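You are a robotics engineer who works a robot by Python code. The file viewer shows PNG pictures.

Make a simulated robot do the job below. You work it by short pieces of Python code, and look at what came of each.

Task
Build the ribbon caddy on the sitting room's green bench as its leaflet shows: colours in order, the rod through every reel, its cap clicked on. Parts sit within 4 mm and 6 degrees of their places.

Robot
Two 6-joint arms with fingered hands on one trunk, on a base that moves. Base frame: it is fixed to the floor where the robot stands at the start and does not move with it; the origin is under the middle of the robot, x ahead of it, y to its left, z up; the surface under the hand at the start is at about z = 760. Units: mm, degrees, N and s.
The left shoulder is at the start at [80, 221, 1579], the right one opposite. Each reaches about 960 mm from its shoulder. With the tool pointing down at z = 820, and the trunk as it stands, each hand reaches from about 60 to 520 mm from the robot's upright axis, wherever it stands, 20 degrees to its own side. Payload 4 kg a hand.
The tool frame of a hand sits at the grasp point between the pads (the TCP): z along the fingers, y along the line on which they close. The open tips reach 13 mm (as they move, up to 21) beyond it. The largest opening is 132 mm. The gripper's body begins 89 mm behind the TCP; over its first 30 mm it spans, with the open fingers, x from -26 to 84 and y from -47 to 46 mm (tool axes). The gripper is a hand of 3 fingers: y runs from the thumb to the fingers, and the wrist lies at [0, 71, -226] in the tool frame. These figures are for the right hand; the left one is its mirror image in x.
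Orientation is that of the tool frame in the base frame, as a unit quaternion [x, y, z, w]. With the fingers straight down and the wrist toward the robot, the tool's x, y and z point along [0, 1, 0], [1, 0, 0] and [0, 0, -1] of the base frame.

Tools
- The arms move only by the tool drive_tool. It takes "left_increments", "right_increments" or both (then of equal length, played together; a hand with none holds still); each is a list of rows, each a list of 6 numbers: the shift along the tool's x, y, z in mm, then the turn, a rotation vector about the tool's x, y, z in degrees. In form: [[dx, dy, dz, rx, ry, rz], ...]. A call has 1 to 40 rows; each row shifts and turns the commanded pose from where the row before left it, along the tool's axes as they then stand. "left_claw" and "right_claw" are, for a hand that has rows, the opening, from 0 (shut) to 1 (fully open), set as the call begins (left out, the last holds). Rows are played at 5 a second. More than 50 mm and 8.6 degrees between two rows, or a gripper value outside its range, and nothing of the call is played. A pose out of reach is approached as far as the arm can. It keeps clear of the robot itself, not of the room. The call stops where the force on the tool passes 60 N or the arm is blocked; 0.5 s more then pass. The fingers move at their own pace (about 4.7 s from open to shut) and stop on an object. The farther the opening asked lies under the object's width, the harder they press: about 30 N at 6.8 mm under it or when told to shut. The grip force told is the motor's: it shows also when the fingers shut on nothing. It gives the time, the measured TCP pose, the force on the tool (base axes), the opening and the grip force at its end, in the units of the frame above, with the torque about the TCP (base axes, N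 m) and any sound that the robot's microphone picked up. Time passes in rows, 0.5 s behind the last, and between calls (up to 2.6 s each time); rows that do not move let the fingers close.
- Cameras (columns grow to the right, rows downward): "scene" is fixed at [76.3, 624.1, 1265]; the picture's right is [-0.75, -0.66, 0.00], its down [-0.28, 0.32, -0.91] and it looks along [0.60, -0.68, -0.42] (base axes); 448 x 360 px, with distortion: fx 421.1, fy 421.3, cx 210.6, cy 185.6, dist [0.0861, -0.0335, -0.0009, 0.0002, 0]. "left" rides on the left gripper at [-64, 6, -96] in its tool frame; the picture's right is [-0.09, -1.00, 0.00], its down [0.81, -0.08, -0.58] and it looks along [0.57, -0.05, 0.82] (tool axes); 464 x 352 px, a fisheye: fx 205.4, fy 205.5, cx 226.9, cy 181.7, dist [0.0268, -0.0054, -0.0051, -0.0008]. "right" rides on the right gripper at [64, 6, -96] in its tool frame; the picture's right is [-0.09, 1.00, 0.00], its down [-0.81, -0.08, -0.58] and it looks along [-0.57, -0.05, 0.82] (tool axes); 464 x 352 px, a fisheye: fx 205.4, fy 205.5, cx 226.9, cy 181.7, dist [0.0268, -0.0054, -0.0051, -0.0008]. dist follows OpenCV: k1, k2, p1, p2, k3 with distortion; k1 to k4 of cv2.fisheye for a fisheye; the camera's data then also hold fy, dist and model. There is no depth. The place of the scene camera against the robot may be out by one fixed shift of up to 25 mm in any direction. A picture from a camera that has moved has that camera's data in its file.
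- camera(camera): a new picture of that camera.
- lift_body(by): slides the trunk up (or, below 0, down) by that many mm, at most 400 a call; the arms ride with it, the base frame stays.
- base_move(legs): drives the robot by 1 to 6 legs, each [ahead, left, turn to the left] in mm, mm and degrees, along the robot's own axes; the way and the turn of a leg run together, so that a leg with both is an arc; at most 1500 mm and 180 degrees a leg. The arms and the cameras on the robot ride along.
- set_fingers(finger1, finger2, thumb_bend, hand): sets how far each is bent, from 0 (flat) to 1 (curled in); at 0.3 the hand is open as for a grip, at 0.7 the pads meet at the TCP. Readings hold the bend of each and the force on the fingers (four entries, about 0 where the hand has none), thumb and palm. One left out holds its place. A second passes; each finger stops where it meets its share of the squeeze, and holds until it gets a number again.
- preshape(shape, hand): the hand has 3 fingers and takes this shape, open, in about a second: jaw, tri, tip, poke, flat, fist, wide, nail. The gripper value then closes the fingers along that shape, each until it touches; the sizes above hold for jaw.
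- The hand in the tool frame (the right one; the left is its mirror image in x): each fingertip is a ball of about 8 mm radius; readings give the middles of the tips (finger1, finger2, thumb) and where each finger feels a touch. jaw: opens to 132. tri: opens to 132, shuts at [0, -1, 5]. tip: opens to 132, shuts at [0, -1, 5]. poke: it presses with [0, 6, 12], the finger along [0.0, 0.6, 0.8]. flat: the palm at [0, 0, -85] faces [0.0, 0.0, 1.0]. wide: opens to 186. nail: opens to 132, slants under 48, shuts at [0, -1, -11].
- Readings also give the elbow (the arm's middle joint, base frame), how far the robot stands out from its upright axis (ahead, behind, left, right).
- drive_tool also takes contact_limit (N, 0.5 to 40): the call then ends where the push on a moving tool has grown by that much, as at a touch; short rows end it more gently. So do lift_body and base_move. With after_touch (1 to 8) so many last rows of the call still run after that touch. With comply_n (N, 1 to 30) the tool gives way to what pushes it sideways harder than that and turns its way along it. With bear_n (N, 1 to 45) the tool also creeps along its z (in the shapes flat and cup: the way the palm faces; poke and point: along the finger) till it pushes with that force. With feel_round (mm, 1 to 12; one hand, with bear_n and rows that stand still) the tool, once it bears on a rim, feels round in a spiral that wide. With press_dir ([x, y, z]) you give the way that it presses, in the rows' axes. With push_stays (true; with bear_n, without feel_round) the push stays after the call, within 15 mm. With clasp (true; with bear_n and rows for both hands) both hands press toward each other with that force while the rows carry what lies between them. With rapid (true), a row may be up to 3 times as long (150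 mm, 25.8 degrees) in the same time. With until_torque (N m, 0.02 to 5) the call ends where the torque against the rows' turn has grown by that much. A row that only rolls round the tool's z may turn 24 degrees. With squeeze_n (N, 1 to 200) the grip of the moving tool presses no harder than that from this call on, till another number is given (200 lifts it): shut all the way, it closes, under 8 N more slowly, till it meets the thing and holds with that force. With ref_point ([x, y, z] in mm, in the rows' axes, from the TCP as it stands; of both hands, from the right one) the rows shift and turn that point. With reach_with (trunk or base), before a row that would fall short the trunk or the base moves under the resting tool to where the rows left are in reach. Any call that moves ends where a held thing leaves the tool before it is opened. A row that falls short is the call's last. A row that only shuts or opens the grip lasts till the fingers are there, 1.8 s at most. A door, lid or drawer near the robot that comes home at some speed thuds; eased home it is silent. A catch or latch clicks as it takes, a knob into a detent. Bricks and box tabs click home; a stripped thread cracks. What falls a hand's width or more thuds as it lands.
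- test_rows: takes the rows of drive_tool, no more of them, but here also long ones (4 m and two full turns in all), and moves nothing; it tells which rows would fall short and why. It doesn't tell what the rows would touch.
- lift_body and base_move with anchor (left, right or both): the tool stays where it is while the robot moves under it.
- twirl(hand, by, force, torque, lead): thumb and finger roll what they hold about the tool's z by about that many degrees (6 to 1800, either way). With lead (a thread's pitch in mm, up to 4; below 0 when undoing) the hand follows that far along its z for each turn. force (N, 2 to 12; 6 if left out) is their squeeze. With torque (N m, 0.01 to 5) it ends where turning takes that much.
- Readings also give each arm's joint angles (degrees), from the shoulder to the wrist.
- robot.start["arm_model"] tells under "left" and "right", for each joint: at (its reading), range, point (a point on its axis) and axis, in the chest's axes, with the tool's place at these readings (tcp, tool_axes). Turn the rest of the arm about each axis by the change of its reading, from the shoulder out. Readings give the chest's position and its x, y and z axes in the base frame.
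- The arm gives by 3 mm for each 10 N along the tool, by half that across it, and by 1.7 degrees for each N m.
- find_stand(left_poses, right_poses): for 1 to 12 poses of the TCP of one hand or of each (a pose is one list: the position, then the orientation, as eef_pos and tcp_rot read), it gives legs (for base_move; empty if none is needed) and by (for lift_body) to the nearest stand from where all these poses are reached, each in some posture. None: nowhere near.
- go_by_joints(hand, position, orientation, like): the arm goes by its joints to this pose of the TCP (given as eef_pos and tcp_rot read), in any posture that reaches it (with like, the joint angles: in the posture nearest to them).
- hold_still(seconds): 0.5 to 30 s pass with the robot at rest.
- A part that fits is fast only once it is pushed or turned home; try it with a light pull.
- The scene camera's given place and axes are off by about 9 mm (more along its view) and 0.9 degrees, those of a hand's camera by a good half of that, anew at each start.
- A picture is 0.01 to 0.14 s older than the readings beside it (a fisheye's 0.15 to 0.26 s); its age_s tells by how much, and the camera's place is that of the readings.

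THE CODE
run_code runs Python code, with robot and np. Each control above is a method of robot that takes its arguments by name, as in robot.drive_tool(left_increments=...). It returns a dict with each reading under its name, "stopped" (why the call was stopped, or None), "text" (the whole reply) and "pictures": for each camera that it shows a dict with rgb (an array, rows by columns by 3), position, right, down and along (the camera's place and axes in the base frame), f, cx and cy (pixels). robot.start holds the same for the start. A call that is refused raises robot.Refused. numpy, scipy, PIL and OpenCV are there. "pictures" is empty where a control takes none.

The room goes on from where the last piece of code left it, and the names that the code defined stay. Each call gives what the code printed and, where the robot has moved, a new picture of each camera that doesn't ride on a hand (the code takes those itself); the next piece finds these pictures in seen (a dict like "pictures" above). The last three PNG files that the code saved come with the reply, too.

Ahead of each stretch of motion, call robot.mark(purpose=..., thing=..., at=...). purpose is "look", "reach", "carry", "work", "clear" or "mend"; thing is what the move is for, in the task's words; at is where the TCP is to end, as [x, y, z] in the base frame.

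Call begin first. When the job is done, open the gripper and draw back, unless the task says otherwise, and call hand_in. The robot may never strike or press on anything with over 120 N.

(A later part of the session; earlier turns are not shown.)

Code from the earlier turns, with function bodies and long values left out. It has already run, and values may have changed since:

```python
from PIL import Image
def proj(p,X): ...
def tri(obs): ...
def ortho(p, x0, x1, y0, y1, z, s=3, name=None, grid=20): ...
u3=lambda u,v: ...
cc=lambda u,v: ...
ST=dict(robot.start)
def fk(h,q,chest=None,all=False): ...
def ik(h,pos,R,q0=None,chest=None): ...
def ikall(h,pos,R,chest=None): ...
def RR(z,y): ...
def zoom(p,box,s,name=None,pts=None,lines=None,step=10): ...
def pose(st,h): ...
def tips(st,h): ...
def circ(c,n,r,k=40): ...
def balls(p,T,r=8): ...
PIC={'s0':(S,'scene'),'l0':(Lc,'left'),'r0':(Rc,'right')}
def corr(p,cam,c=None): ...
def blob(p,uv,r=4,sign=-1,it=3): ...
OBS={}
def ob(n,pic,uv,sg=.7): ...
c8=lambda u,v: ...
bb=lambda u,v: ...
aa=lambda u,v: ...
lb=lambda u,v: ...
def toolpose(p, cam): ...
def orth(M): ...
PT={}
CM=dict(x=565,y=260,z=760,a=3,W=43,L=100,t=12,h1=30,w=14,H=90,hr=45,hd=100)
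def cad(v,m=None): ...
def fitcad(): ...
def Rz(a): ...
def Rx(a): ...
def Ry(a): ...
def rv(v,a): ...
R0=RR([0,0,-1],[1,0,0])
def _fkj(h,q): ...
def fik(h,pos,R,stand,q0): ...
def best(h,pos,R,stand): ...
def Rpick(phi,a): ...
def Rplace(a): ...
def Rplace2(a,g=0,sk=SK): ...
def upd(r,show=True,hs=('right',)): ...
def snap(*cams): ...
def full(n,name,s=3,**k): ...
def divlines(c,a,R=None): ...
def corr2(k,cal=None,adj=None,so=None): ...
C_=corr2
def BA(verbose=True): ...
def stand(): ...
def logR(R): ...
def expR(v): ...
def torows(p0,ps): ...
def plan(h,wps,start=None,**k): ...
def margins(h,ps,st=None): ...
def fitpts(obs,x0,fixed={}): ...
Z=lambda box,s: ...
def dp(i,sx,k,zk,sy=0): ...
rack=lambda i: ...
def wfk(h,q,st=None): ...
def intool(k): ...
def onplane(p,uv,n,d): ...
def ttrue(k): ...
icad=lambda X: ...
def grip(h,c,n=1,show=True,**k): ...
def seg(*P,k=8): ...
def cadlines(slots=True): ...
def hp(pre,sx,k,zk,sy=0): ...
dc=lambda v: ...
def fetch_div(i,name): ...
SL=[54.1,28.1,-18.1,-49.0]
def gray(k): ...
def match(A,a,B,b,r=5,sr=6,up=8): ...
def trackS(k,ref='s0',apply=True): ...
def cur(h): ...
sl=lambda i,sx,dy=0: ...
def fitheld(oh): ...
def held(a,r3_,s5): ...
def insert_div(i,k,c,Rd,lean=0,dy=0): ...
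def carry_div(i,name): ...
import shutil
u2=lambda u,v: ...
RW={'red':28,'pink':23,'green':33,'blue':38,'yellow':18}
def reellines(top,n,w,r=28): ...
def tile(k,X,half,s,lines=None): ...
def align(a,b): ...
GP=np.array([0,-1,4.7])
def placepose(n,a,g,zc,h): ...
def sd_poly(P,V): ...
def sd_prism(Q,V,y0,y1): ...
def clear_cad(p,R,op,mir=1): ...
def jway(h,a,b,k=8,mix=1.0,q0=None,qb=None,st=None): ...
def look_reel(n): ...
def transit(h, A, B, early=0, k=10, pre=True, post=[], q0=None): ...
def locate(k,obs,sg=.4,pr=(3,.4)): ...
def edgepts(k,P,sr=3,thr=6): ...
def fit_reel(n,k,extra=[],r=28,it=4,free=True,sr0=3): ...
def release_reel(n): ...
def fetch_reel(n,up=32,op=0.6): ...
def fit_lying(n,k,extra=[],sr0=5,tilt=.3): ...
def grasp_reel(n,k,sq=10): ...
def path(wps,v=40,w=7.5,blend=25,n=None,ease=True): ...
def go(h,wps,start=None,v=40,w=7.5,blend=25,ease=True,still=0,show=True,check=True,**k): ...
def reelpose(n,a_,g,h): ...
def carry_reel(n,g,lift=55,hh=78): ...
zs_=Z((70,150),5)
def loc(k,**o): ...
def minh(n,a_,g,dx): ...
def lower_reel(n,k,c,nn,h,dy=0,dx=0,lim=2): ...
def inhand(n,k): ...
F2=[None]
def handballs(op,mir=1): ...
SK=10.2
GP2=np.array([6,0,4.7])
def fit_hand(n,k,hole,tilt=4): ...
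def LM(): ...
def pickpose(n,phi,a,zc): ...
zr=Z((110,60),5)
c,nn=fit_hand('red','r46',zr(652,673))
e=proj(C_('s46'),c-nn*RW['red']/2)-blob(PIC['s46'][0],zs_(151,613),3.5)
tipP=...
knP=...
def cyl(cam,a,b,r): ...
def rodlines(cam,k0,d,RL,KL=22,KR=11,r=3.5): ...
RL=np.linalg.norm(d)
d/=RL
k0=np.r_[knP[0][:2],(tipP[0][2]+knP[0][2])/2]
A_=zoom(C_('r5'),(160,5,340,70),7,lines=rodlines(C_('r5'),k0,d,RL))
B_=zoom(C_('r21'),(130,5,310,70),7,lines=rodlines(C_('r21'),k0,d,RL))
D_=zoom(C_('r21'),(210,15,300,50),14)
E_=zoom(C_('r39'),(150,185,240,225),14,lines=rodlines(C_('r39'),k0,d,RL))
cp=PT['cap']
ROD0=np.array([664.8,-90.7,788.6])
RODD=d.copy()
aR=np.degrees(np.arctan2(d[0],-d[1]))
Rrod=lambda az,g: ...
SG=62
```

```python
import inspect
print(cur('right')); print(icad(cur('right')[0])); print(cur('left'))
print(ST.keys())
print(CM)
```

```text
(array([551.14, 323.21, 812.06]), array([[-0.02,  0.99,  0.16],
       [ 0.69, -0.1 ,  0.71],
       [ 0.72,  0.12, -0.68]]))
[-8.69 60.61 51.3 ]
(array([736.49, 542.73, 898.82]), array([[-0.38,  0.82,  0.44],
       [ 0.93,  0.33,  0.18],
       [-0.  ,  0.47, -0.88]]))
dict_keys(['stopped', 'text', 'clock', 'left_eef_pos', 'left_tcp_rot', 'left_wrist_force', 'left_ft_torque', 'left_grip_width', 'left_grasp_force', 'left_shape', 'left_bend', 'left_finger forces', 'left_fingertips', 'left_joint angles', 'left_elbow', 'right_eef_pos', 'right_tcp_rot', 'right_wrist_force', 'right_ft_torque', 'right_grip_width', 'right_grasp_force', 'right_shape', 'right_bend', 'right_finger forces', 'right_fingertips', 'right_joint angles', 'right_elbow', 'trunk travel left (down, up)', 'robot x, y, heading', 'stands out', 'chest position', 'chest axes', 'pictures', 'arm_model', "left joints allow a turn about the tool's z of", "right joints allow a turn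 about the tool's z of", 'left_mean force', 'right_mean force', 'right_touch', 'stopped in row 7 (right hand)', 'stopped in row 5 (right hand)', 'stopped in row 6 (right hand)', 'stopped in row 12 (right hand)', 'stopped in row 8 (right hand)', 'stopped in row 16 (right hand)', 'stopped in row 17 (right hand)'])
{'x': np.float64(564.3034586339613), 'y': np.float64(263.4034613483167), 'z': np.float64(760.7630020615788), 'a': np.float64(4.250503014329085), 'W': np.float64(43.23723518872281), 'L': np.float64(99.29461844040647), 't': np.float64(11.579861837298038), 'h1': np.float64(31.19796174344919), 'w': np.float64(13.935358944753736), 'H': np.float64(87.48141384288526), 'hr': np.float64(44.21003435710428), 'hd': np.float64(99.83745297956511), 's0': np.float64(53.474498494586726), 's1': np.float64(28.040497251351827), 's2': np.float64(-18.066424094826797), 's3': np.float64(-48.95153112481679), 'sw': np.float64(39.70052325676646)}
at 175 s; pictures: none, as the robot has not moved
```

```python
import dis
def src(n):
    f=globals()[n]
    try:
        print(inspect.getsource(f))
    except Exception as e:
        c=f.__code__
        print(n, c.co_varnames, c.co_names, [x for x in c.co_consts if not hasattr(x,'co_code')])
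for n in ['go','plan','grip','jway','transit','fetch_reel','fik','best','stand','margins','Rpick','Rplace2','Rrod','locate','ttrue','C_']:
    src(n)
print(SK,GP,GP2)
print(ST['right_joint angles'],ST['left_joint angles'],ST['chest position'],ST['trunk travel left (down, up)'])
```

```text
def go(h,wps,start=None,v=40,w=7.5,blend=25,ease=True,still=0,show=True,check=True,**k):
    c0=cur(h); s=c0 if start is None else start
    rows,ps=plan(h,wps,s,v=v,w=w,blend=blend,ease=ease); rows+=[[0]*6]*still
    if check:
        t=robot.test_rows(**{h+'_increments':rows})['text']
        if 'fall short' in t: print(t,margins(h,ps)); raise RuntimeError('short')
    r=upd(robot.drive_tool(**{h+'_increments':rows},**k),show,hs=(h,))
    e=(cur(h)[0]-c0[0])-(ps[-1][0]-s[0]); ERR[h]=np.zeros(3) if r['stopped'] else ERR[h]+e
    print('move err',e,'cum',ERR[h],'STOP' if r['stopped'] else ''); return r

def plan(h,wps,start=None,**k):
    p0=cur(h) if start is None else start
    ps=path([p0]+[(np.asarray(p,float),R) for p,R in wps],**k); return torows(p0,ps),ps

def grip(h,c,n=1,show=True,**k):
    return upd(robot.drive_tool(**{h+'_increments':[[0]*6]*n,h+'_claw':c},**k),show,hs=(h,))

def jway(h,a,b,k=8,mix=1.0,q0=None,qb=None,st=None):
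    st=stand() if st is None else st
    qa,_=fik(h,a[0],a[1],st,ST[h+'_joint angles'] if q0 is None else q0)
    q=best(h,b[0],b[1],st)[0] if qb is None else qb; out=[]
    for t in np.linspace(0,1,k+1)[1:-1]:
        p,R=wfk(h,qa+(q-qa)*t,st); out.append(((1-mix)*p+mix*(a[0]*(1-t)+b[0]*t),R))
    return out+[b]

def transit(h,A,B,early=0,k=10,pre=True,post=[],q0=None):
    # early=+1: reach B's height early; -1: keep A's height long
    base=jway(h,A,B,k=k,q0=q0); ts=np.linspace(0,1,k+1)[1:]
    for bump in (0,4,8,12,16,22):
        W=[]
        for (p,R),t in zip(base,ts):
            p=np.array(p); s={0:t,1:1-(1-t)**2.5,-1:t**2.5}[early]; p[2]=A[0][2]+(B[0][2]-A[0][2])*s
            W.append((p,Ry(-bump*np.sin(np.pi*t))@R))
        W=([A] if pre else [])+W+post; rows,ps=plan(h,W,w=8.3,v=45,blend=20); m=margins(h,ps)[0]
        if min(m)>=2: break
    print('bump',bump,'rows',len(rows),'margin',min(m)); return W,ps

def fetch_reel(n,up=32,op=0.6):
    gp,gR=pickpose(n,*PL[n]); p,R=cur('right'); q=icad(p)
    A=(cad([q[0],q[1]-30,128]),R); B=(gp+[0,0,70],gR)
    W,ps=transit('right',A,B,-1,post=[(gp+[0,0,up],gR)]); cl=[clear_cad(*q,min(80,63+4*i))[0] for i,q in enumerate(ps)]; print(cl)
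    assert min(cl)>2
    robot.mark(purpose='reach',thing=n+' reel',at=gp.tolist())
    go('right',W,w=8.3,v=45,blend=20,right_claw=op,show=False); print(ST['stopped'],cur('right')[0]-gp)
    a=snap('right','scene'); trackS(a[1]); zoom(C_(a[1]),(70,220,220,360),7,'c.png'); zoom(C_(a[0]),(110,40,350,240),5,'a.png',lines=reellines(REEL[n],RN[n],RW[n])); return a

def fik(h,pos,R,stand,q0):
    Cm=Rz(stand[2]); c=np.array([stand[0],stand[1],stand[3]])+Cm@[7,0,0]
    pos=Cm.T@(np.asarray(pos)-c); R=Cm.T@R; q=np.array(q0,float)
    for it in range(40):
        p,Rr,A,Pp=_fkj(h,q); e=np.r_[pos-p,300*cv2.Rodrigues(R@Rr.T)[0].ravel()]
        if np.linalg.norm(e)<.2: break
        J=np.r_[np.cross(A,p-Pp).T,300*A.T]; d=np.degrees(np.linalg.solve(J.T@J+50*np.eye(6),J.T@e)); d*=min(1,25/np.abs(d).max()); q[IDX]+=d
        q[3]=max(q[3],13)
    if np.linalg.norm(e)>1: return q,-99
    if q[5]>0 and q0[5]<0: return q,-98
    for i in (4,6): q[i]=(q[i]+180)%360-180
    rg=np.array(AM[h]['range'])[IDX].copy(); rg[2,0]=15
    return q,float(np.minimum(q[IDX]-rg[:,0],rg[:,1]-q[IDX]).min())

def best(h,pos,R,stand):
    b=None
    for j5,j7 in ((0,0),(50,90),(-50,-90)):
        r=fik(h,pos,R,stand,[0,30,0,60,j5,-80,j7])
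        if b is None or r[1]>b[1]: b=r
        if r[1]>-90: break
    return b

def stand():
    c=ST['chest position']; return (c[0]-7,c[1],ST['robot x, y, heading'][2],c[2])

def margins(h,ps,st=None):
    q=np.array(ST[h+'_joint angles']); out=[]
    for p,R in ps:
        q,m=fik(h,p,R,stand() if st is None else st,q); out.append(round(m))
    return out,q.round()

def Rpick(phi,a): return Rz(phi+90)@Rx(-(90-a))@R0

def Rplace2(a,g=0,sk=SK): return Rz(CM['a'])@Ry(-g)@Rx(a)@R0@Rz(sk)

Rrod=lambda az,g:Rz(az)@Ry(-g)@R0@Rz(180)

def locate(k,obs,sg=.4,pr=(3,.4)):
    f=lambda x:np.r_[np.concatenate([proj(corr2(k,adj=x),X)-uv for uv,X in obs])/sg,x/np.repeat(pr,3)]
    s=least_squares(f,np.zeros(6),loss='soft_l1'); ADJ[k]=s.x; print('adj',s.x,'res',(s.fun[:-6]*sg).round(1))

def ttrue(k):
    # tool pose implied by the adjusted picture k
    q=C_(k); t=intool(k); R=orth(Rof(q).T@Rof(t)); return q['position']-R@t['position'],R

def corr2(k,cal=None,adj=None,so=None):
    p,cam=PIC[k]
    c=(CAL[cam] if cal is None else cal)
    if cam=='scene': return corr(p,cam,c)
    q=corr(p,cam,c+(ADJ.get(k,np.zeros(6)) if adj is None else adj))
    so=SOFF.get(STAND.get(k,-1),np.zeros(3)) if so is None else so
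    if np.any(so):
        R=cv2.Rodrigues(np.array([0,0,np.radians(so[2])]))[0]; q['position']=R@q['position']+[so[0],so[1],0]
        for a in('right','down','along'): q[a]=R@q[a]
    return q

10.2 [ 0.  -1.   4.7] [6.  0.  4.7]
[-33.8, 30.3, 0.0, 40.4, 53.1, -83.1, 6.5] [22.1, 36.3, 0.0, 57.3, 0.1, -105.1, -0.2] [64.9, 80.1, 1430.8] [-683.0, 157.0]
at 175 s; pictures: none, as the robot has not moved
```

```python
p,R=cur('right')
robot.mark(purpose='clear',thing='red reel',at=p.tolist())
upd(robot.set_fingers(hand='right',finger1=0.49,thumb_bend=0.53))
a=snap('right','scene'); print(a); trackS(a[1])
zoom(C_(a[1]),(70,220,220,360),7,'c.png'); full(a[0],'a.png',2)
```

```text
clock: 175.5
right_eef_pos: [551.3, 324.0, 811.9]
right_tcp_rot: [0.666, 0.632, 0.33, -0.221]
right_wrist_force: [0.6, -0.9, -0.7]
right_mean force: [-0.1, -0.07, -0.35]
right_ft_torque: [-0.01, -0.01, 0.02]
right_grip_width: 67.2
right_grasp_force: 0.1
right_bend: [0.48, 0.38, 0.53]
right_finger forces: [0.1, 0.1, 0.1, 0.0, 0.0, 0.0]
right_fingertips: [[12.1, 44.1, 6.5], [-12.2, 60.9, 4.7], [0.4, -37.2, 4.4]]
right_joint angles: [-33.8, 30.3, 0.0, 40.4, 53.1, -83.0, 6.5]
robot x, y, heading: [62.0, 77.3, 0.0]
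chest position: [64.9, 80.2, 1430.8]
pics ['r48', 's48']
['r48', 's48']
caddy [564.29 263.48   4.27] 7 0.07
at 176 s; pictures: scene, c.png, a.png
```

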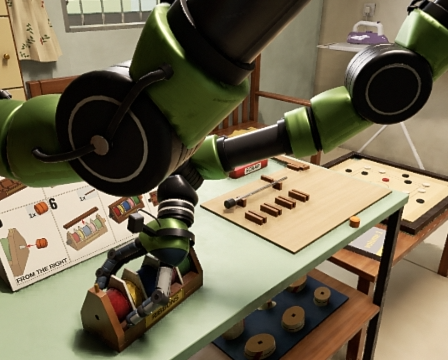

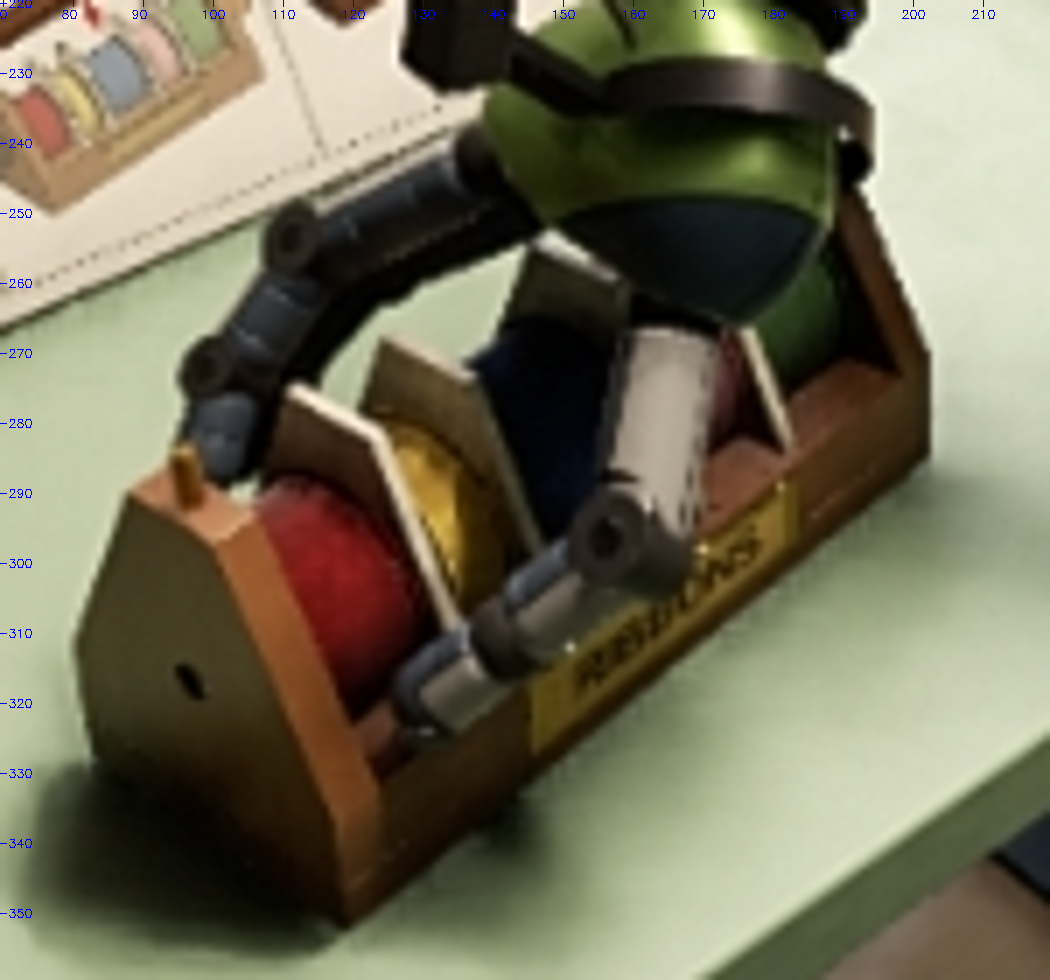

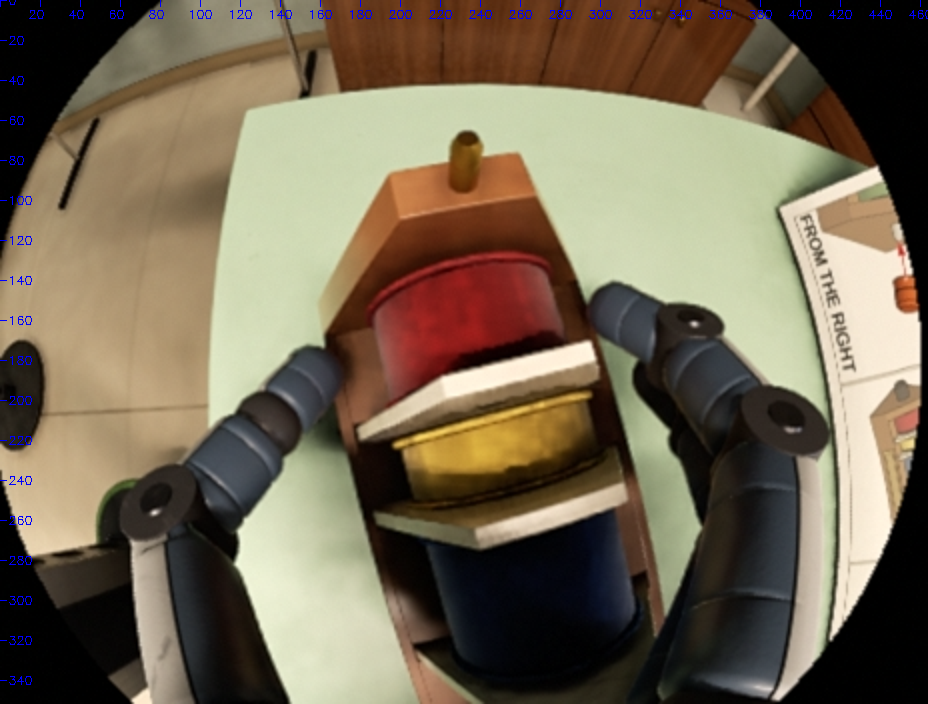

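```python
F2[0]=None
CAP0=np.array([418.,-227.,760.8])
st0=stand(); print(st0)
ROD0=np.array(ROD0,float); RODD=np.array(RODD,float); RODD/=np.linalg.norm(RODD)
def rodpick(g,sg=62):
    R=Rrod(aR,g); return ROD0+RODD*sg-R@[0,0,4.5],R
def rodins(ey,g):
    R=Rrod(CM['a'],g); return cad([0,ey,CM['hr']])-R@[0,0,4.5],R
for cz in (1400,1380,1360,1340,1320):
    st=(st0[0],st0[1],0,cz); print('cz',cz)
    for g in (15,25,35):
        q,m=fik('left',*rodpick(g),st,[-51,39,0,27,-77,-42,-83]); s=f'  g{g} pick {q.round()} {m:.0f} ins '
        q=np.array([-10,30,0,60,-114,40,-74])
        for ey in (258,190,121):
            q,m=fik('left',*rodins(ey,g),st,q); s+=f'{q[4:].round()} {m:.0f} '
        print(s)
    s='  cap pick '
    for phi in (0,15,30):
        q,m=best('right',CAP0+[0,0,16],Rpick(phi,80),st); s+=f'{phi}:{m:.0f} '
    s+=' place '
    for g in (10,20,30,40):
        q,m=best('right',cad([0,-115,44]),Rplace2(80,g,0),st); s+=f'{g}:{q[4:].round()} {m:.0f} '
    print(s)
```

```text
(57.900000000000006, 80.2, 0.0, 1430.8)
cz 1400
  g15 pick [-48.  45.   0.  21. -63. -39. -95.] 6 ins [-144.   50.  -45.] 20 [-153.   44.  -33.] 11 [-167.   40.  -16.] -3 
  g25 pick [-51.  39.   0.  28. -77. -42. -83.] 13 ins [-128.   43.  -60.] 36 [-137.   34.  -49.] 27 [-156.   26.  -27.] 8 
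  g35 pick [-53.  39.   0.  22. -96. -46. -65.] 7 ins [-107.   40.  -81.] 51 [-109.   28.  -76.] 47 [-122.   14.  -61.] 42 
  cap pick 0:35 15:34 30:33  place 10:[ 53. -96. -62.] -99 20:[ 53. -94. -65.] -99 30:[ 52. -92. -68.] -99 40:[ 51. -92. -67.] 16 
cz 1380
  g15 pick [ -48.   40.    0.   34.  -55.  -44. -106.] 19 ins [-146.   52.  -43.] 18 [-155.   47.  -31.] 9 [-168.   43.  -15.] -4 
  g25 pick [-51.  36.   0.  38. -70. -44. -93.] 23 ins [-131.   45.  -57.] 33 [-140.   37.  -45.] 24 [-158.   29.  -24.] 6 
  g35 pick [-53.  34.   0.  36. -88. -46. -76.] 21 ins [-110.   41.  -76.] 47 [-115.   30.  -70.] 43 [-131.   16.  -51.] 33 
  cap pick 0:32 15:31 30:29  place 10:[  54. -101.  -57.] -99 20:[ 53. -99. -59.] -99 30:[  53. -100.  -57.] 15 40:[ 52. -97. -61.] 18 
cz 1360
  g15 pick [ -48.   38.    0.   42.  -50.  -47. -112.] 27 ins [-147.   55.  -41.] 17 [-156.   50.  -29.] 8 [-169.   46.  -14.] -5 
  g25 pick [-51.  34.   0.  45. -65. -46. -99.] 30 ins [-133.   47.  -53.] 31 [-143.   39.  -42.] 21 [-160.   32.  -22.] 4 
  g35 pick [-53.  31.   0.  44. -83. -46. -84.] 29 ins [-114.   42.  -71.] 44 [-120.   31.  -64.] 39 [-138.   19.  -43.] 26 
  cap pick 0:29 15:27 30:26  place 10:[  56. -106.  -50.] -99 20:[  56. -107.  -48.] 8 30:[  54. -104.  -52.] 11 40:[  52. -100.  -57.] 15 
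cz 1340
  g15 pick [ -48.   37.    0.   48.  -47.  -50. -116.] 33 ins [-149.   58.  -38.] 15 [-157.   53.  -28.] 7 [-169.   49.  -13.] -5 
  g25 pick [ -51.   32.    0.   51.  -62.  -48. -105.] 36 ins [-135.   49.  -50.] 29 [-145.   42.  -39.] 19 [-162.   35.  -20.] 2 
  g35 pick [-53.  29.   0.  50. -79. -47. -90.] 35 ins [-117.   43.  -67.] 40 [-124.   33.  -59.] 36 [-144.   21.  -37.] 20 
  cap pick 0:26 15:24 30:23  place 10:[  60. -113.  -38.] 2 20:[  58. -111.  -42.] 4 30:[  55. -107.  -48.] 8 40:[  53. -103.  -53.] 12 
cz 1320
  g15 pick [ -48.   36.    0.   53.  -45.  -53. -120.] 38 ins [-150.   61.  -36.] 14 [-158.   56.  -26.] 6 [-170.   53.  -12.] -6 
  g25 pick [ -51.   31.    0.   56.  -59.  -50. -110.] 41 ins [-137.   52.  -47.] 27 [-147.   45.  -36.] 17 [-163.   38.  -18.] 1 
  g35 pick [-53.  28.   0.  56. -75. -48. -96.] 41 ins [-120.   45.  -63.] 37 [-128.   35.  -54.] 32 [-148.   24.  -33.] 16 
  cap pick 0:22 15:21 30:20  place 10:[  62. -116.  -32.] -1 20:[  59. -113.  -38.] 2 30:[  57. -109.  -44.] 6 40:[  54. -105.  -50.] 10
at 176 s; pictures: none, as the robot has not moved
```

```python
p,R=cur('right'); q=icad(p)
A=(cad([q[0],q[1]-30,128]),R); B=(np.array([420.,-360,885]),Rpick(0,80))
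W,ps=transit('right',A,B,-1)
F2[0]=104
print([clear_cad(*q,66)[0] for q in ps]); F2[0]=None
print(margins('right',ps))
for pp,RR_ in ps[::2]: print(pp.round(),RR_[:,2].round(2))
```

```text
bump 0 rows 23 margin 19
[5.1, 20.2, 38.2, 43.9, 47.6, 43.7, 54.6, 75.7, 84.7, 83.1, 82.6, 83.3, 84.9, 87.5, 90.7, 94.5, 98.6, 102.9, 106.9, 109.8, 109.8, 109.4, 109.2]
([29, 24, 19, 19, 19, 20, 21, 23, 24, 25, 27, 28, 26, 25, 24, 23, 23, 24, 25, 27, 28, 28, 28], array([  32.,  -15.,    0.,  119.,  -30.,  -76., -118.]))
[552. 317. 828.] [ 0.16  0.71 -0.68]
[551. 284. 888.] [ 0.18  0.71 -0.68]
[537. 213. 889.] [ 0.34  0.72 -0.61]
[522. 139. 889.] [ 0.45  0.7  -0.55]
[507.  63. 888.] [ 0.51  0.68 -0.53]
[491. -14. 888.] [ 0.54  0.64 -0.56]
[475. -92. 888.] [ 0.53  0.56 -0.63]
[ 459. -169.  887.] [ 0.49  0.45 -0.75]
[ 443. -245.  886.] [ 0.4   0.3  -0.87]
[ 428. -319.  886.] [ 0.27  0.11 -0.96]
[ 421. -355.  885.] [ 0.18  0.01 -0.98]
[ 420. -360.  885.] [ 0.17 -0.   -0.98]
at 176 s; pictures: none, as the robot has not moved
```

```python
robot.mark(purpose='clear',thing='red reel',at=B[0].tolist())
go('right',W,w=8.3,v=45,blend=20,show=False); print(ST['stopped'],cur('right')[0],ST['right_joint angles'],ST['right_elbow'])
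a=snap('right','left','scene'); print(a); trackS(a[2])
zoom(C_(a[2]),(70,220,220,360),7,'c.png'); full(a[0],'a.png',2); full(a[1],'b.png',2)
```

```text
right hand would fall short: row 15, 16, 17, 18, 19, 20, 21, 22 (row 15: the arm would meet the robot's body; short by 17.0 mm and 3.0 degrees; another posture of the arm reaches the last pose; with reach_with the robot looks for a place from which the rows are in reach)
right fingertips at the last pose, as now bent (base frame): [[411.0, -315.0, 876.0], [434.0, -298.0, 881.0], [422.0, -397.0, 880.0]] ([29, 24, 19, 19, 19, 20, 21, 23, 24, 25, 27, 28, 26, 25, 24, 23, 23, 24, 25, 27, 28, 28, 28], array([  32.,  -15.,    0.,  119.,  -30.,  -76., -118.]))
Traceback (most recent call last):
  File "code85", line 2, in <module>
    go('right',W,w=8.3,v=45,blend=20,show=False); print(ST['stopped'],cur('right')[0],ST['right_joint angles'],ST['right_elbow'])
    ~~^^^^^^^^^^^^^^^^^^^^^^^^^^^^^^^^^^^^^^^^^^
  File "code60", line 14, in go
    if 'fall short' in t: print(t,margins(h,ps)); raise RuntimeError('short')
                                                  ^^^^^^^^^^^^^^^^^^^^^^^^^^^
RuntimeError: short
at 176 s; pictures: scene
```

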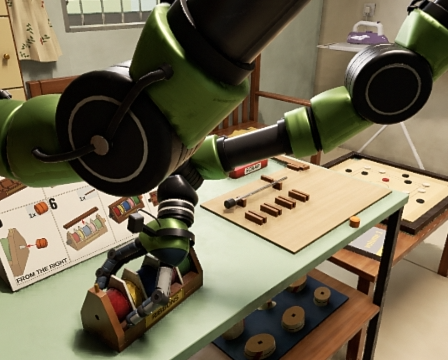

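```python
def tst(h,W,**k):
    rows,ps=plan(h,W,**k)
    if len(rows)>40:
        ps=ps[1::2]+([ps[-1]] if len(ps)%2 else []); rows=torows(cur(h),ps)
    return robot.test_rows(**{h+'_increments':rows})['text'].split('\n')[0],margins(h,ps)
for a_ in (90,80,65,50):
  for phi in (-90,-60,-30,0,30,60):
    Bp=(CAP0+[0,0,16+55],Rpick(phi,a_))
    q,m=best('right',*Bp,stand())
    W=[A]+jway('right',A,(Bp[0]+[0,0,50],Bp[1]),k=8)+[Bp]
    t,mm=tst('right',W,w=8.3,v=45,blend=20)
    print(a_,phi,q.round(),round(m),t[:150])
```

```text
90 -90 [  14.   -4.    0.  100.  -13. -135.  -20.] -20 right hand would fall short: row 7, 8, 9, 10, 11, 12, 13, 14, 15 (row 7: joint 5 at its end (1 is at the shoulder); short by 12.0 mm and 1.0 degrees; 
90 -60 [   9.   -6.    0.  103.  -30. -126.  -50.] -11 right hand would fall short: row 8, 9, 10, 11, 12, 13, 14, 15 (row 8: joint 5 at its end (1 is at the shoulder); short by 42.0 mm and 6.0 degrees; the
90 -30 [   5.  -10.    0.  107.  -39. -111.  -74.] 4 right hand would fall short: row 10, 11, 12, 13, 14, 15, 16 (row 10: joint 5 at its end (1 is at the shoulder); short by 11.0 mm and 2.0 degrees; anot
90 0 [  3. -16.   0. 112. -40. -92. -96.] 23 every row is in reach
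90 30 [   6.  -21.    0.  116.  -33.  -72. -122.] 31 every row is in reach
90 60 [  13.  -25.    0.  118.  -13.  -55. -160.] 12 every row is in reach
80 -90 [   8.   -5.    0.  101.  -18. -134.  -12.] -19 right hand would fall short: row 7, 8, 9, 10, 11, 12, 13, 14, 15 (row 7: joint 5 at its end (1 is at the shoulder); short by 23.0 mm and 3.0 degrees; 
80 -60 [   3.   -9.    0.  105.  -33. -123.  -41.] -8 right hand would fall short: row 8, 9, 10, 11, 12, 13, 14, 15 (row 8: joint 5 at its end (1 is at the shoulder); short by 42.0 mm and 6.0 degrees; the
80 -30 [   1.  -16.    0.  111.  -41. -105.  -65.] 10 every row is in reach
80 0 [  4. -22.   0. 116. -40. -83. -89.] 31 every row is in reach
80 30 [  12.  -26.    0.  118.  -27.  -60. -122.] 29 every row is in reach
80 60 [  23.  -26.    0.  118.    4.  -52. -171.] 1 right hand would fall short: row 24, 25, 26, 27, 28, 29 (row 24: the arm would meet the robot's body; short by 19.0 mm and 7.0 degrees; the last pose 
65 -90 [  -1.   -5.    0.   98.  -25. -134.   -0.] -19 right hand would fall short: row 7, 8, 9, 10, 11, 12, 13, 14 (row 7: joint 5 at its end (1 is at the shoulder); short by 41.0 mm and 6.0 degrees; the 
65 -60 [  -6.  -13.    0.  106.  -40. -119.  -26.] -4 right hand would fall short: row 7, 8, 9, 10, 11, 12, 13, 14, 15 (row 7: joint 5 at its end (1 is at the shoulder); short by 12.0 mm and 2.0 degrees; 
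65 -30 [ -6. -23.   0. 113. -46. -97. -48.] 18 every row is in reach
65 0 [  5. -30.   0. 118. -42. -66. -76.] 29 every row is in reach
65 30 [  25.  -32.    0.  118.  -10.  -42. -131.] 29 right hand would fall short: row 18, 19, 20, 21, 22, 23 (row 18: the arm would meet the robot's body; short by 20.0 mm and 6.0 degrees; the last pose 
65 60 [ 38. -25.   0. 115.  31. -54. 170.] 2 right hand would fall short: row 26, 27, 28, 29, 30, 31, 32 (row 26: the arm would meet the robot's body; short by 16.0 mm and 6.0 degrees; the last p
50 -90 [ -10.   -4.    0.   92.  -32. -134.   12.] -19 right hand would fall short: row 6, 7, 8, 9, 10, 11, 12, 13, 14 (row 6: joint 5 at its end (1 is at the shoulder); short by 12.0 mm and 2.0 degrees; t
50 -60 [ -16.  -15.    0.  102.  -46. -118.  -10.] -3 right hand would fall short: row 7, 8, 9, 10, 11, 12, 13, 14 (row 7: joint 5 at its end (1 is at the shoulder); short by 34.0 mm and 6.0 degrees; the 
50 -30 [-14. -28.   0. 111. -53. -92. -28.] 23 every row is in reach
50 0 [  7. -37.   0. 116. -51. -48. -57.] 29 every row is in reach
50 30 [  40.  -34.    0.  114.   28.  -31. -163.] 9 right hand would fall short: row 16, 17, 18, 19, 20, 21, 22, 23, 24 (row 16: the arm would meet the robot's body; short by 6.0 mm and 2.0 degrees; the
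50 60 [ 51. -23.   0. 108.  51. -62. 158.] 14 right hand would fall short: row 28 (row 28: the arm would meet the robot's body; short by 18.0 mm and 7.0 degrees; another posture of the arm reaches
at 176 s; pictures: scene
```

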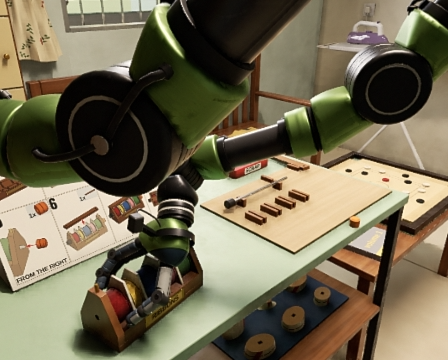

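```python
for P in ([450,-360,885],[480,-380,885],[520,-400,885]):
  for phi,a_ in ((0,80),(-20,80),(-10,90)):
    Bp=(np.array(P,float),Rpick(phi,a_))
    q,m=best('right',*Bp,stand())
    W=[A]+jway('right',A,Bp,k=8)
    t,mm=tst('right',W,w=8.3,v=45,blend=20)
    wr=Bp[0]+Bp[1]@[0,71,-226]-[0,0,55]
    print(P,a_,phi,q.round(),round(m),'wrist dist',round(np.linalg.norm(wr-[498,-138,968])),t[:120])
```

```text
[450, -360, 885] 80 0 [  29.  -11.    0.  115.  -31.  -77. -116.] 32 wrist dist 194 every row is in reach
[450, -360, 885] 80 -20 [ 25.  -8.   0. 113. -39. -91. -97.] 24 wrist dist 176 every row is in reach
[450, -360, 885] 90 -10 [  25.   -3.    0.  109.  -39.  -93. -111.] 22 wrist dist 179 every row is in reach
[480, -380, 885] 80 0 [  29.   -5.    0.  110.  -31.  -77. -116.] 37 wrist dist 199 every row is in reach
[480, -380, 885] 80 -20 [ 26.  -2.   0. 107. -39. -90. -98.] 25 wrist dist 185 every row is in reach
[480, -380, 885] 90 -10 [  26.    2.    0.  103.  -38.  -92. -112.] 23 wrist dist 193 every row is in reach
[520, -400, 885] 80 0 [  29.    2.    0.  103.  -31.  -77. -116.] 38 wrist dist 210 every row is in reach
[520, -400, 885] 80 -20 [ 26.   5.   0.  99. -39. -89. -97.] 26 wrist dist 201 every row is in reach
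[520, -400, 885] 90 -10 [  26.    9.    0.   95.  -38.  -91. -111.] 24 wrist dist 214 every row is in reach
at 176 s; pictures: scene
```

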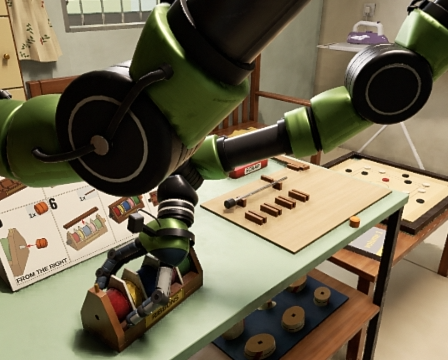

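```python
B=(np.array([472.,-385,890]),Rpick(0,80))
W,ps=transit('right',A,B,-1)
F2[0]=104; cl=[clear_cad(*q,66)[0] for q in ps]; F2[0]=None; print(cl); assert min(cl)>3
robot.mark(purpose='clear',thing='red reel',at=B[0].tolist())
go('right',W,w=8.3,v=45,blend=20,show=False); print(ST['stopped'],cur('right')[0],ST['right_joint angles'],ST['right_elbow'])
a=snap('right','left','scene'); print(a); trackS(a[2])
zoom(C_(a[2]),(70,220,220,360),7,'c.png'); full(a[0],'a.png',2); full(a[1],'b.png',2)
```

```text
bump 0 rows 23 margin 18
[5.1, 20.1, 37.6, 40.6, 41.6, 43.9, 50.0, 75.3, 85.1, 83.7, 83.5, 84.3, 86.2, 89.1, 92.8, 97.1, 101.7, 106.5, 111.1, 114.6, 114.7, 114.3, 114.2]
move err [ 0.42 -0.04 -0.7 ] cum [-9.87 -1.2  -7.08] 
None [ 472.42 -385.04  889.3 ] [30.7, -5.9, 0.0, 112.0, -29.7, -77.5, -118.1] [143.0, -141.5, 1057.2]
pics ['r49', 'l49', 's49']
['r49', 'l49', 's49']
caddy [564.36 263.32   4.28] 14 0.08
at 181 s; pictures: scene, c.png, a.png, b.png
```

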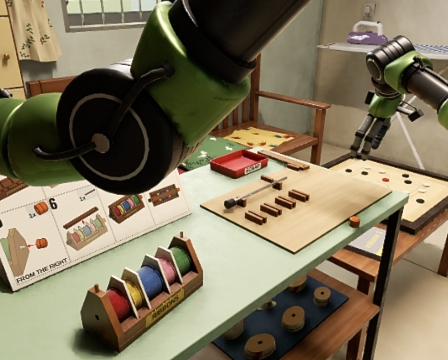

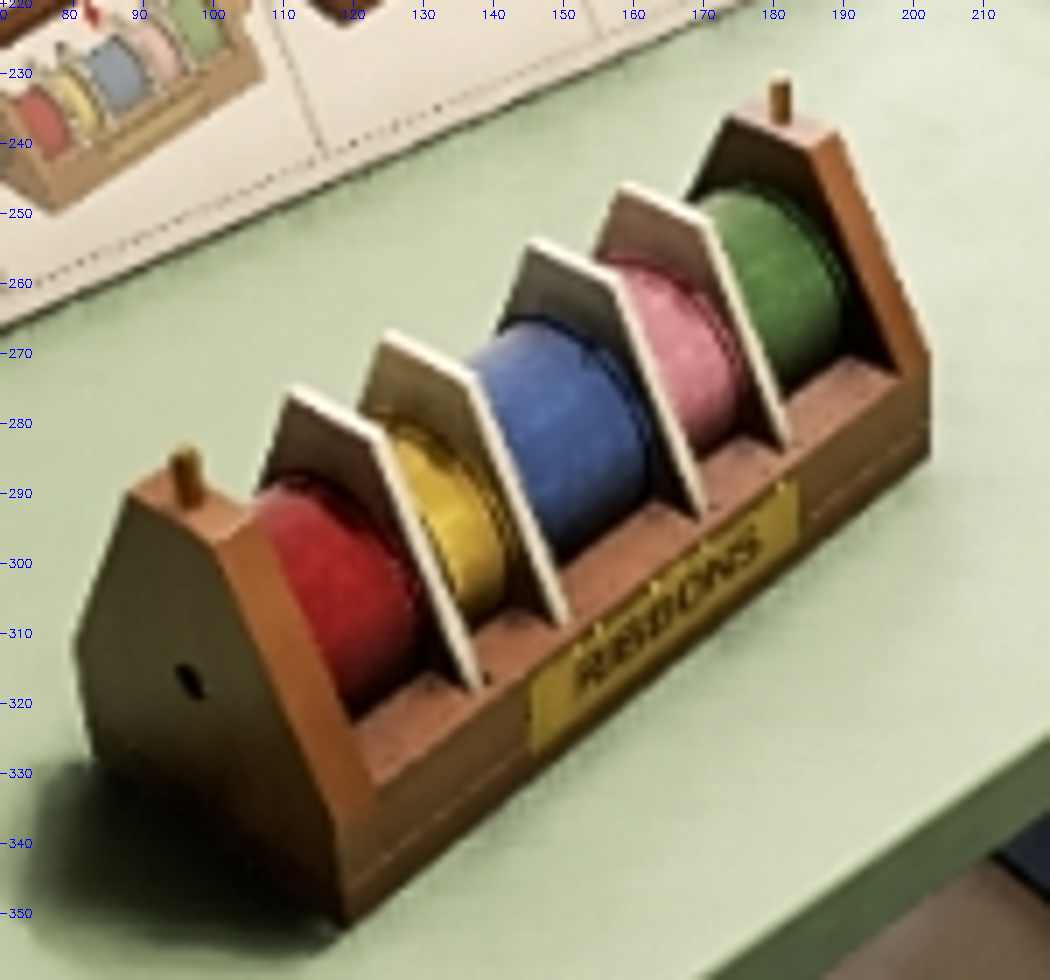

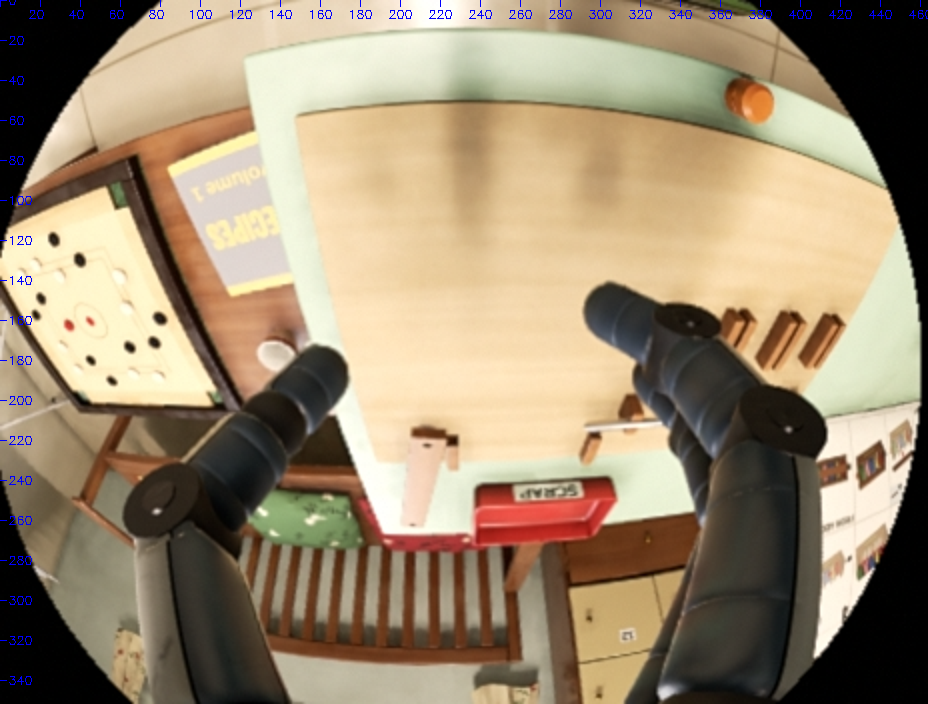

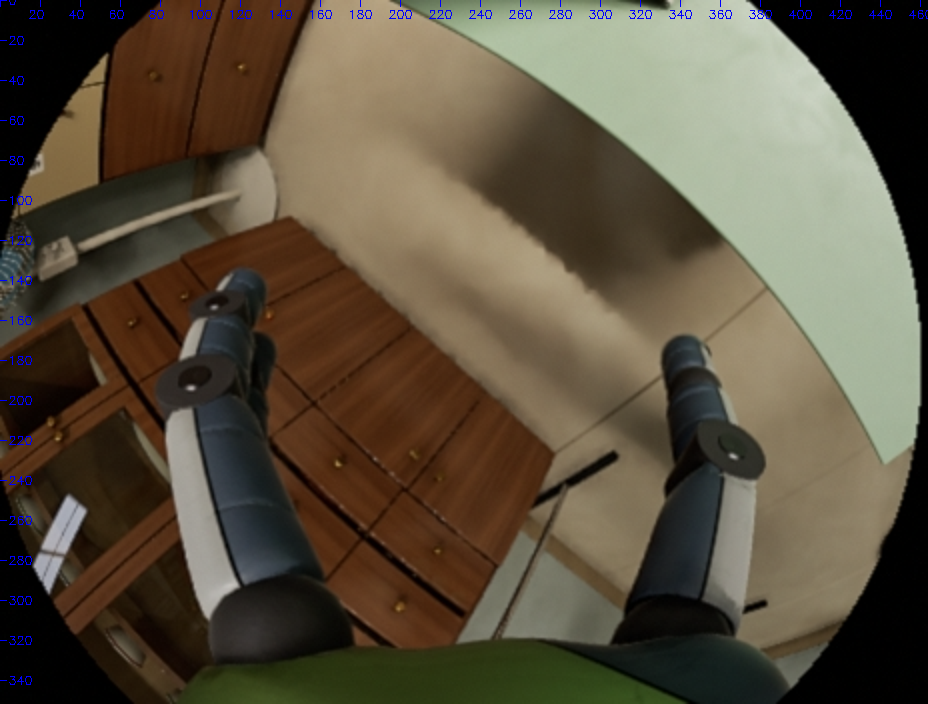

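```python
cs=C_('s49'); L_=[]
ed=[CM['L']-CM['t']]+SL+[-CM['L']+CM['t']] if isinstance(SL,list) else [CM['L']-CM['t']]+list(SL)+[-CM['L']+CM['t']]
for i,n in enumerate(['red','yellow','blue','pink','green']):
    hi=ed[i]-(2.5 if i else 0); lo=ed[i+1]+(2.5 if i<4 else 0); mid=(hi+lo)/2
    L_+=[circ(cad([0,mid-RW[n]/2,44.2]),dc([0,1,0]),28)]
zoom(cs,(80,225,205,345),8,'c.png',lines=L_)
G=27
gp,gR=rodpick(G); LB=55
H=(gp+[0,0,LB+40],gR)
qb,m=fik('left',*H,stand(),[-51,39,0,40,-70,-44,-90]); print(qb,m)
a0=cur('left'); J=jway('left',a0,H,k=10,qb=qb)
ts=np.linspace(0,1,11)[1:]
W=[]
for (p,R),t in zip(J,ts):
    s=np.sin(np.pi*t**0.6); W.append((p+[-70*s,0,45*s],R))
rows,ps=plan('left',W,w=8.3,v=45,blend=20); print(len(rows),tst('left',W,w=8.3,v=45,blend=20))
def leaf_clear(p,R,op,mir):
    Bs=handballs(op,mir); return Bs
print(np.array(handballs(100,-1)[0]),len(handballs(100,-1)))
for pp,R_ in ps[::2]: print(pp.round(),R_[:,2].round(2),R_[:,1].round(2),clear_cad(pp,R_,110,-1)[0])
```

```text
[ -51.08   31.36    0.     52.22  -64.18  -47.42 -103.22] 37.22057706505894
29 ('every row is in reach', ([9, 5, 2, 1, 2, 3, 5, 7, 9, 12, 14, 17, 19, 22, 25, 28, 31, 34, 37, 41, 45, 49, 53, 52, 45, 40, 38, 37, 37], array([ -51.,   31.,    0.,   52.,  -64.,  -47., -103.])))
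[-12.  58.   5.   8.] 72
[727. 530. 905.] [ 0.46  0.17 -0.87] [0.83 0.28 0.48] 101.8
[683. 477. 929.] [ 0.52  0.12 -0.85] [0.85 0.04 0.53] 122.5
[661. 418. 938.] [ 0.57  0.05 -0.82] [ 0.81 -0.23  0.54] 87.7
[648. 361. 941.] [ 0.59 -0.03 -0.81] [ 0.7  -0.49  0.52] 62.6
[640. 304. 940.] [ 0.58 -0.11 -0.81] [ 0.53 -0.7   0.47] 59.4
[637. 249. 938.] [ 0.55 -0.17 -0.82] [ 0.32 -0.86  0.4 ] 66.3
[636. 195. 933.] [ 0.51 -0.22 -0.83] [ 0.08 -0.95  0.3 ] 74.1
[637. 141. 928.] [ 0.46 -0.24 -0.86] [-0.18 -0.97  0.18] 86.0
[640.  88. 921.] [ 0.42 -0.23 -0.88] [-0.42 -0.91  0.05] 99.2
[643.  35. 914.] [ 0.38 -0.21 -0.9 ] [-0.62 -0.78 -0.09] 121.1
[647. -18. 907.] [ 0.37 -0.17 -0.91] [-0.78 -0.58 -0.21] 116.0
[651. -70. 899.] [ 0.38 -0.11 -0.92] [-0.88 -0.34 -0.32] 102.8
[ 655. -122.  892.] [ 0.42 -0.06 -0.9 ] [-0.91 -0.08 -0.42] 91.3
[ 657. -149.  888.] [ 0.45 -0.04 -0.89] [-0.89  0.06 -0.45] 86.4
[ 657. -152.  888.] [ 0.45 -0.04 -0.89] [-0.89  0.08 -0.45] 85.8
at 181 s; pictures: scene, c.png
```

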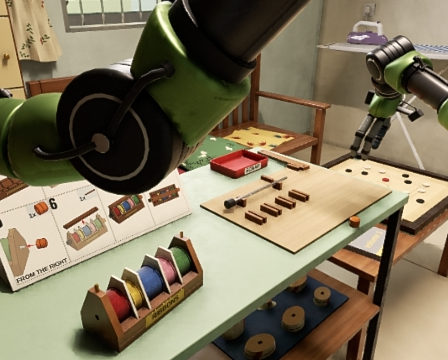

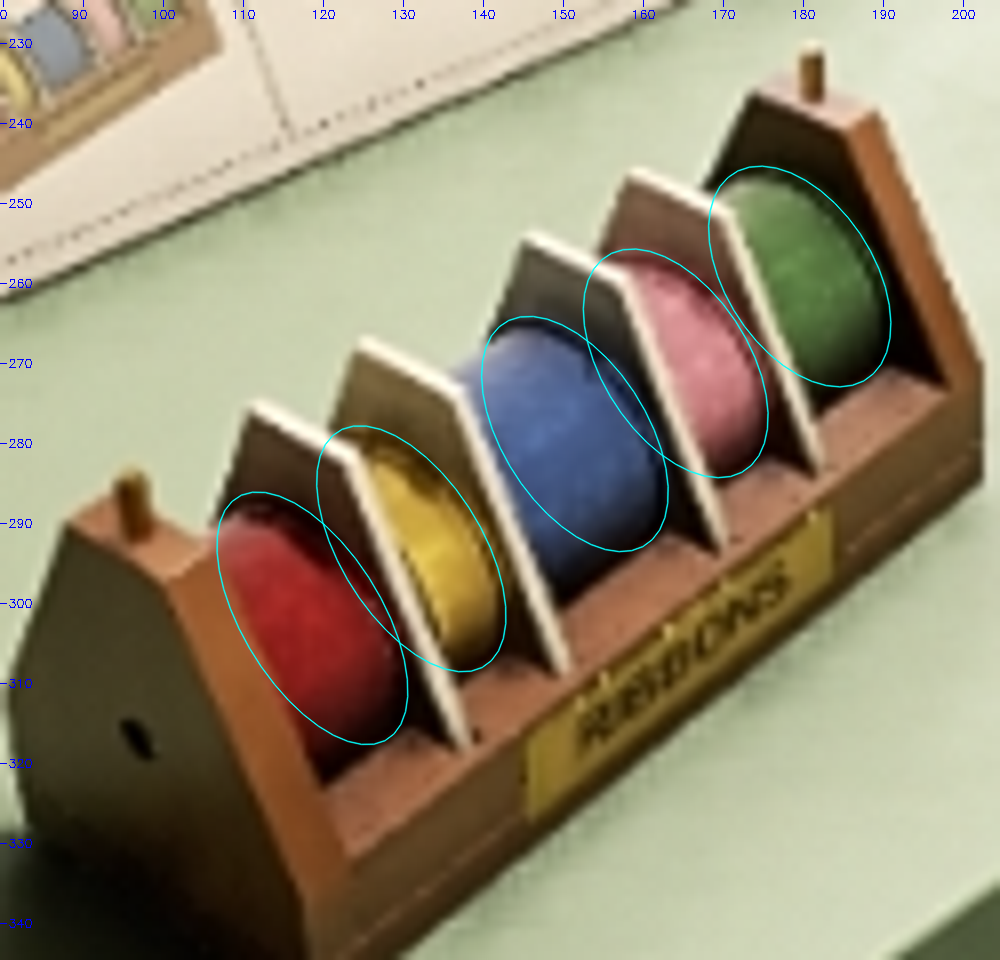

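```python
cs=C_('s49'); cr=C_('r49')
zoom(cs,(215,160,325,235),10,'c.png',lines=rodlines(cs,ROD0,RODD,212,20))
zoom(cr,(280,135,440,245),7,'a.png',lines=rodlines(cr,ROD0,RODD,212,20))
print(np.array(handballs(26,-1)).round(1)[:63])
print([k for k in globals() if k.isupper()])
```

```text
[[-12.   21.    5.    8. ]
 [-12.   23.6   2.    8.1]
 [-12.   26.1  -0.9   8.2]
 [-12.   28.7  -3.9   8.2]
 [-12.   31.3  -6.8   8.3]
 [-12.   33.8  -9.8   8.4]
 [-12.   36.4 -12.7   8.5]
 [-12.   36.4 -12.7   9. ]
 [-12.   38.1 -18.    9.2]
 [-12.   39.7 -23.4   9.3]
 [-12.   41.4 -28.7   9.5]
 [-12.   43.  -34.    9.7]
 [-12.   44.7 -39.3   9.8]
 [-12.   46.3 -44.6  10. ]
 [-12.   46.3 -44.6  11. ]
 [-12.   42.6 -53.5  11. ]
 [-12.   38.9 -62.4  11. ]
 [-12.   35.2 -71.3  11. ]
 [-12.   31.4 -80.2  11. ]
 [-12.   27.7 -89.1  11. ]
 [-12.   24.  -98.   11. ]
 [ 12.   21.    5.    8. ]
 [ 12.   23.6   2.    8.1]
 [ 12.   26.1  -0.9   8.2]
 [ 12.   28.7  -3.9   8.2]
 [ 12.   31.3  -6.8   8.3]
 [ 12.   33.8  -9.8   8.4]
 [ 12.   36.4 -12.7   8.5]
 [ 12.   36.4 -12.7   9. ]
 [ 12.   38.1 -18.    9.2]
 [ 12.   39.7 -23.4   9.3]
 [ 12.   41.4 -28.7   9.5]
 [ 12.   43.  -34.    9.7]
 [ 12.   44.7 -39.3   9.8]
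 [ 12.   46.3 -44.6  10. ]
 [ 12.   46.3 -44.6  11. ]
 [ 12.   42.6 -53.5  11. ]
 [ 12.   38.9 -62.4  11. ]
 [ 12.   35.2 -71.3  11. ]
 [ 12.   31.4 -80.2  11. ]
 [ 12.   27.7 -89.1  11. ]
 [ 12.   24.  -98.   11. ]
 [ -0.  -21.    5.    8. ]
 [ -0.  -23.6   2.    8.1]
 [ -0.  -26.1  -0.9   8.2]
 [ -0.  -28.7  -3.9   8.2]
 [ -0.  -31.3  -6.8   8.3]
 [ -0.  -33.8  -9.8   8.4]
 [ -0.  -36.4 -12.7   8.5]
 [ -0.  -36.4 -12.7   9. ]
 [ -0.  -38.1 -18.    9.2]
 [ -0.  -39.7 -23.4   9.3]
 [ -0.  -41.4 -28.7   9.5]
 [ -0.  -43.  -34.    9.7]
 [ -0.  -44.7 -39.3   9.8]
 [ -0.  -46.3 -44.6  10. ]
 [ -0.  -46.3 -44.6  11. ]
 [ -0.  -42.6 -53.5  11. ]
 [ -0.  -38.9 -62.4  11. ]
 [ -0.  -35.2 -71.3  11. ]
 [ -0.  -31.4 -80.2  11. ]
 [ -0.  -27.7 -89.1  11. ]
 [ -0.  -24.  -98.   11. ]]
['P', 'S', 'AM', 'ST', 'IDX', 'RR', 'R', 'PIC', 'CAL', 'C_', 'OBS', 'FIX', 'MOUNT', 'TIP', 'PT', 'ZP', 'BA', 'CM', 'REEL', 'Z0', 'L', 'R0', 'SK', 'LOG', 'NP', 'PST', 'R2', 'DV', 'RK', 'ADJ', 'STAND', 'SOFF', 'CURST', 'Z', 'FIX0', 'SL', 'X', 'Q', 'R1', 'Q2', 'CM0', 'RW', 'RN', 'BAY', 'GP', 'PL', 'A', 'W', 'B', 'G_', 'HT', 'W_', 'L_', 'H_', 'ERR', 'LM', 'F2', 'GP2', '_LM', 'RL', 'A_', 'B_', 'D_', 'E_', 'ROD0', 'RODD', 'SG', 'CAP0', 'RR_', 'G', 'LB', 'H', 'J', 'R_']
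at 181 s; pictures: c.png, a.png
```

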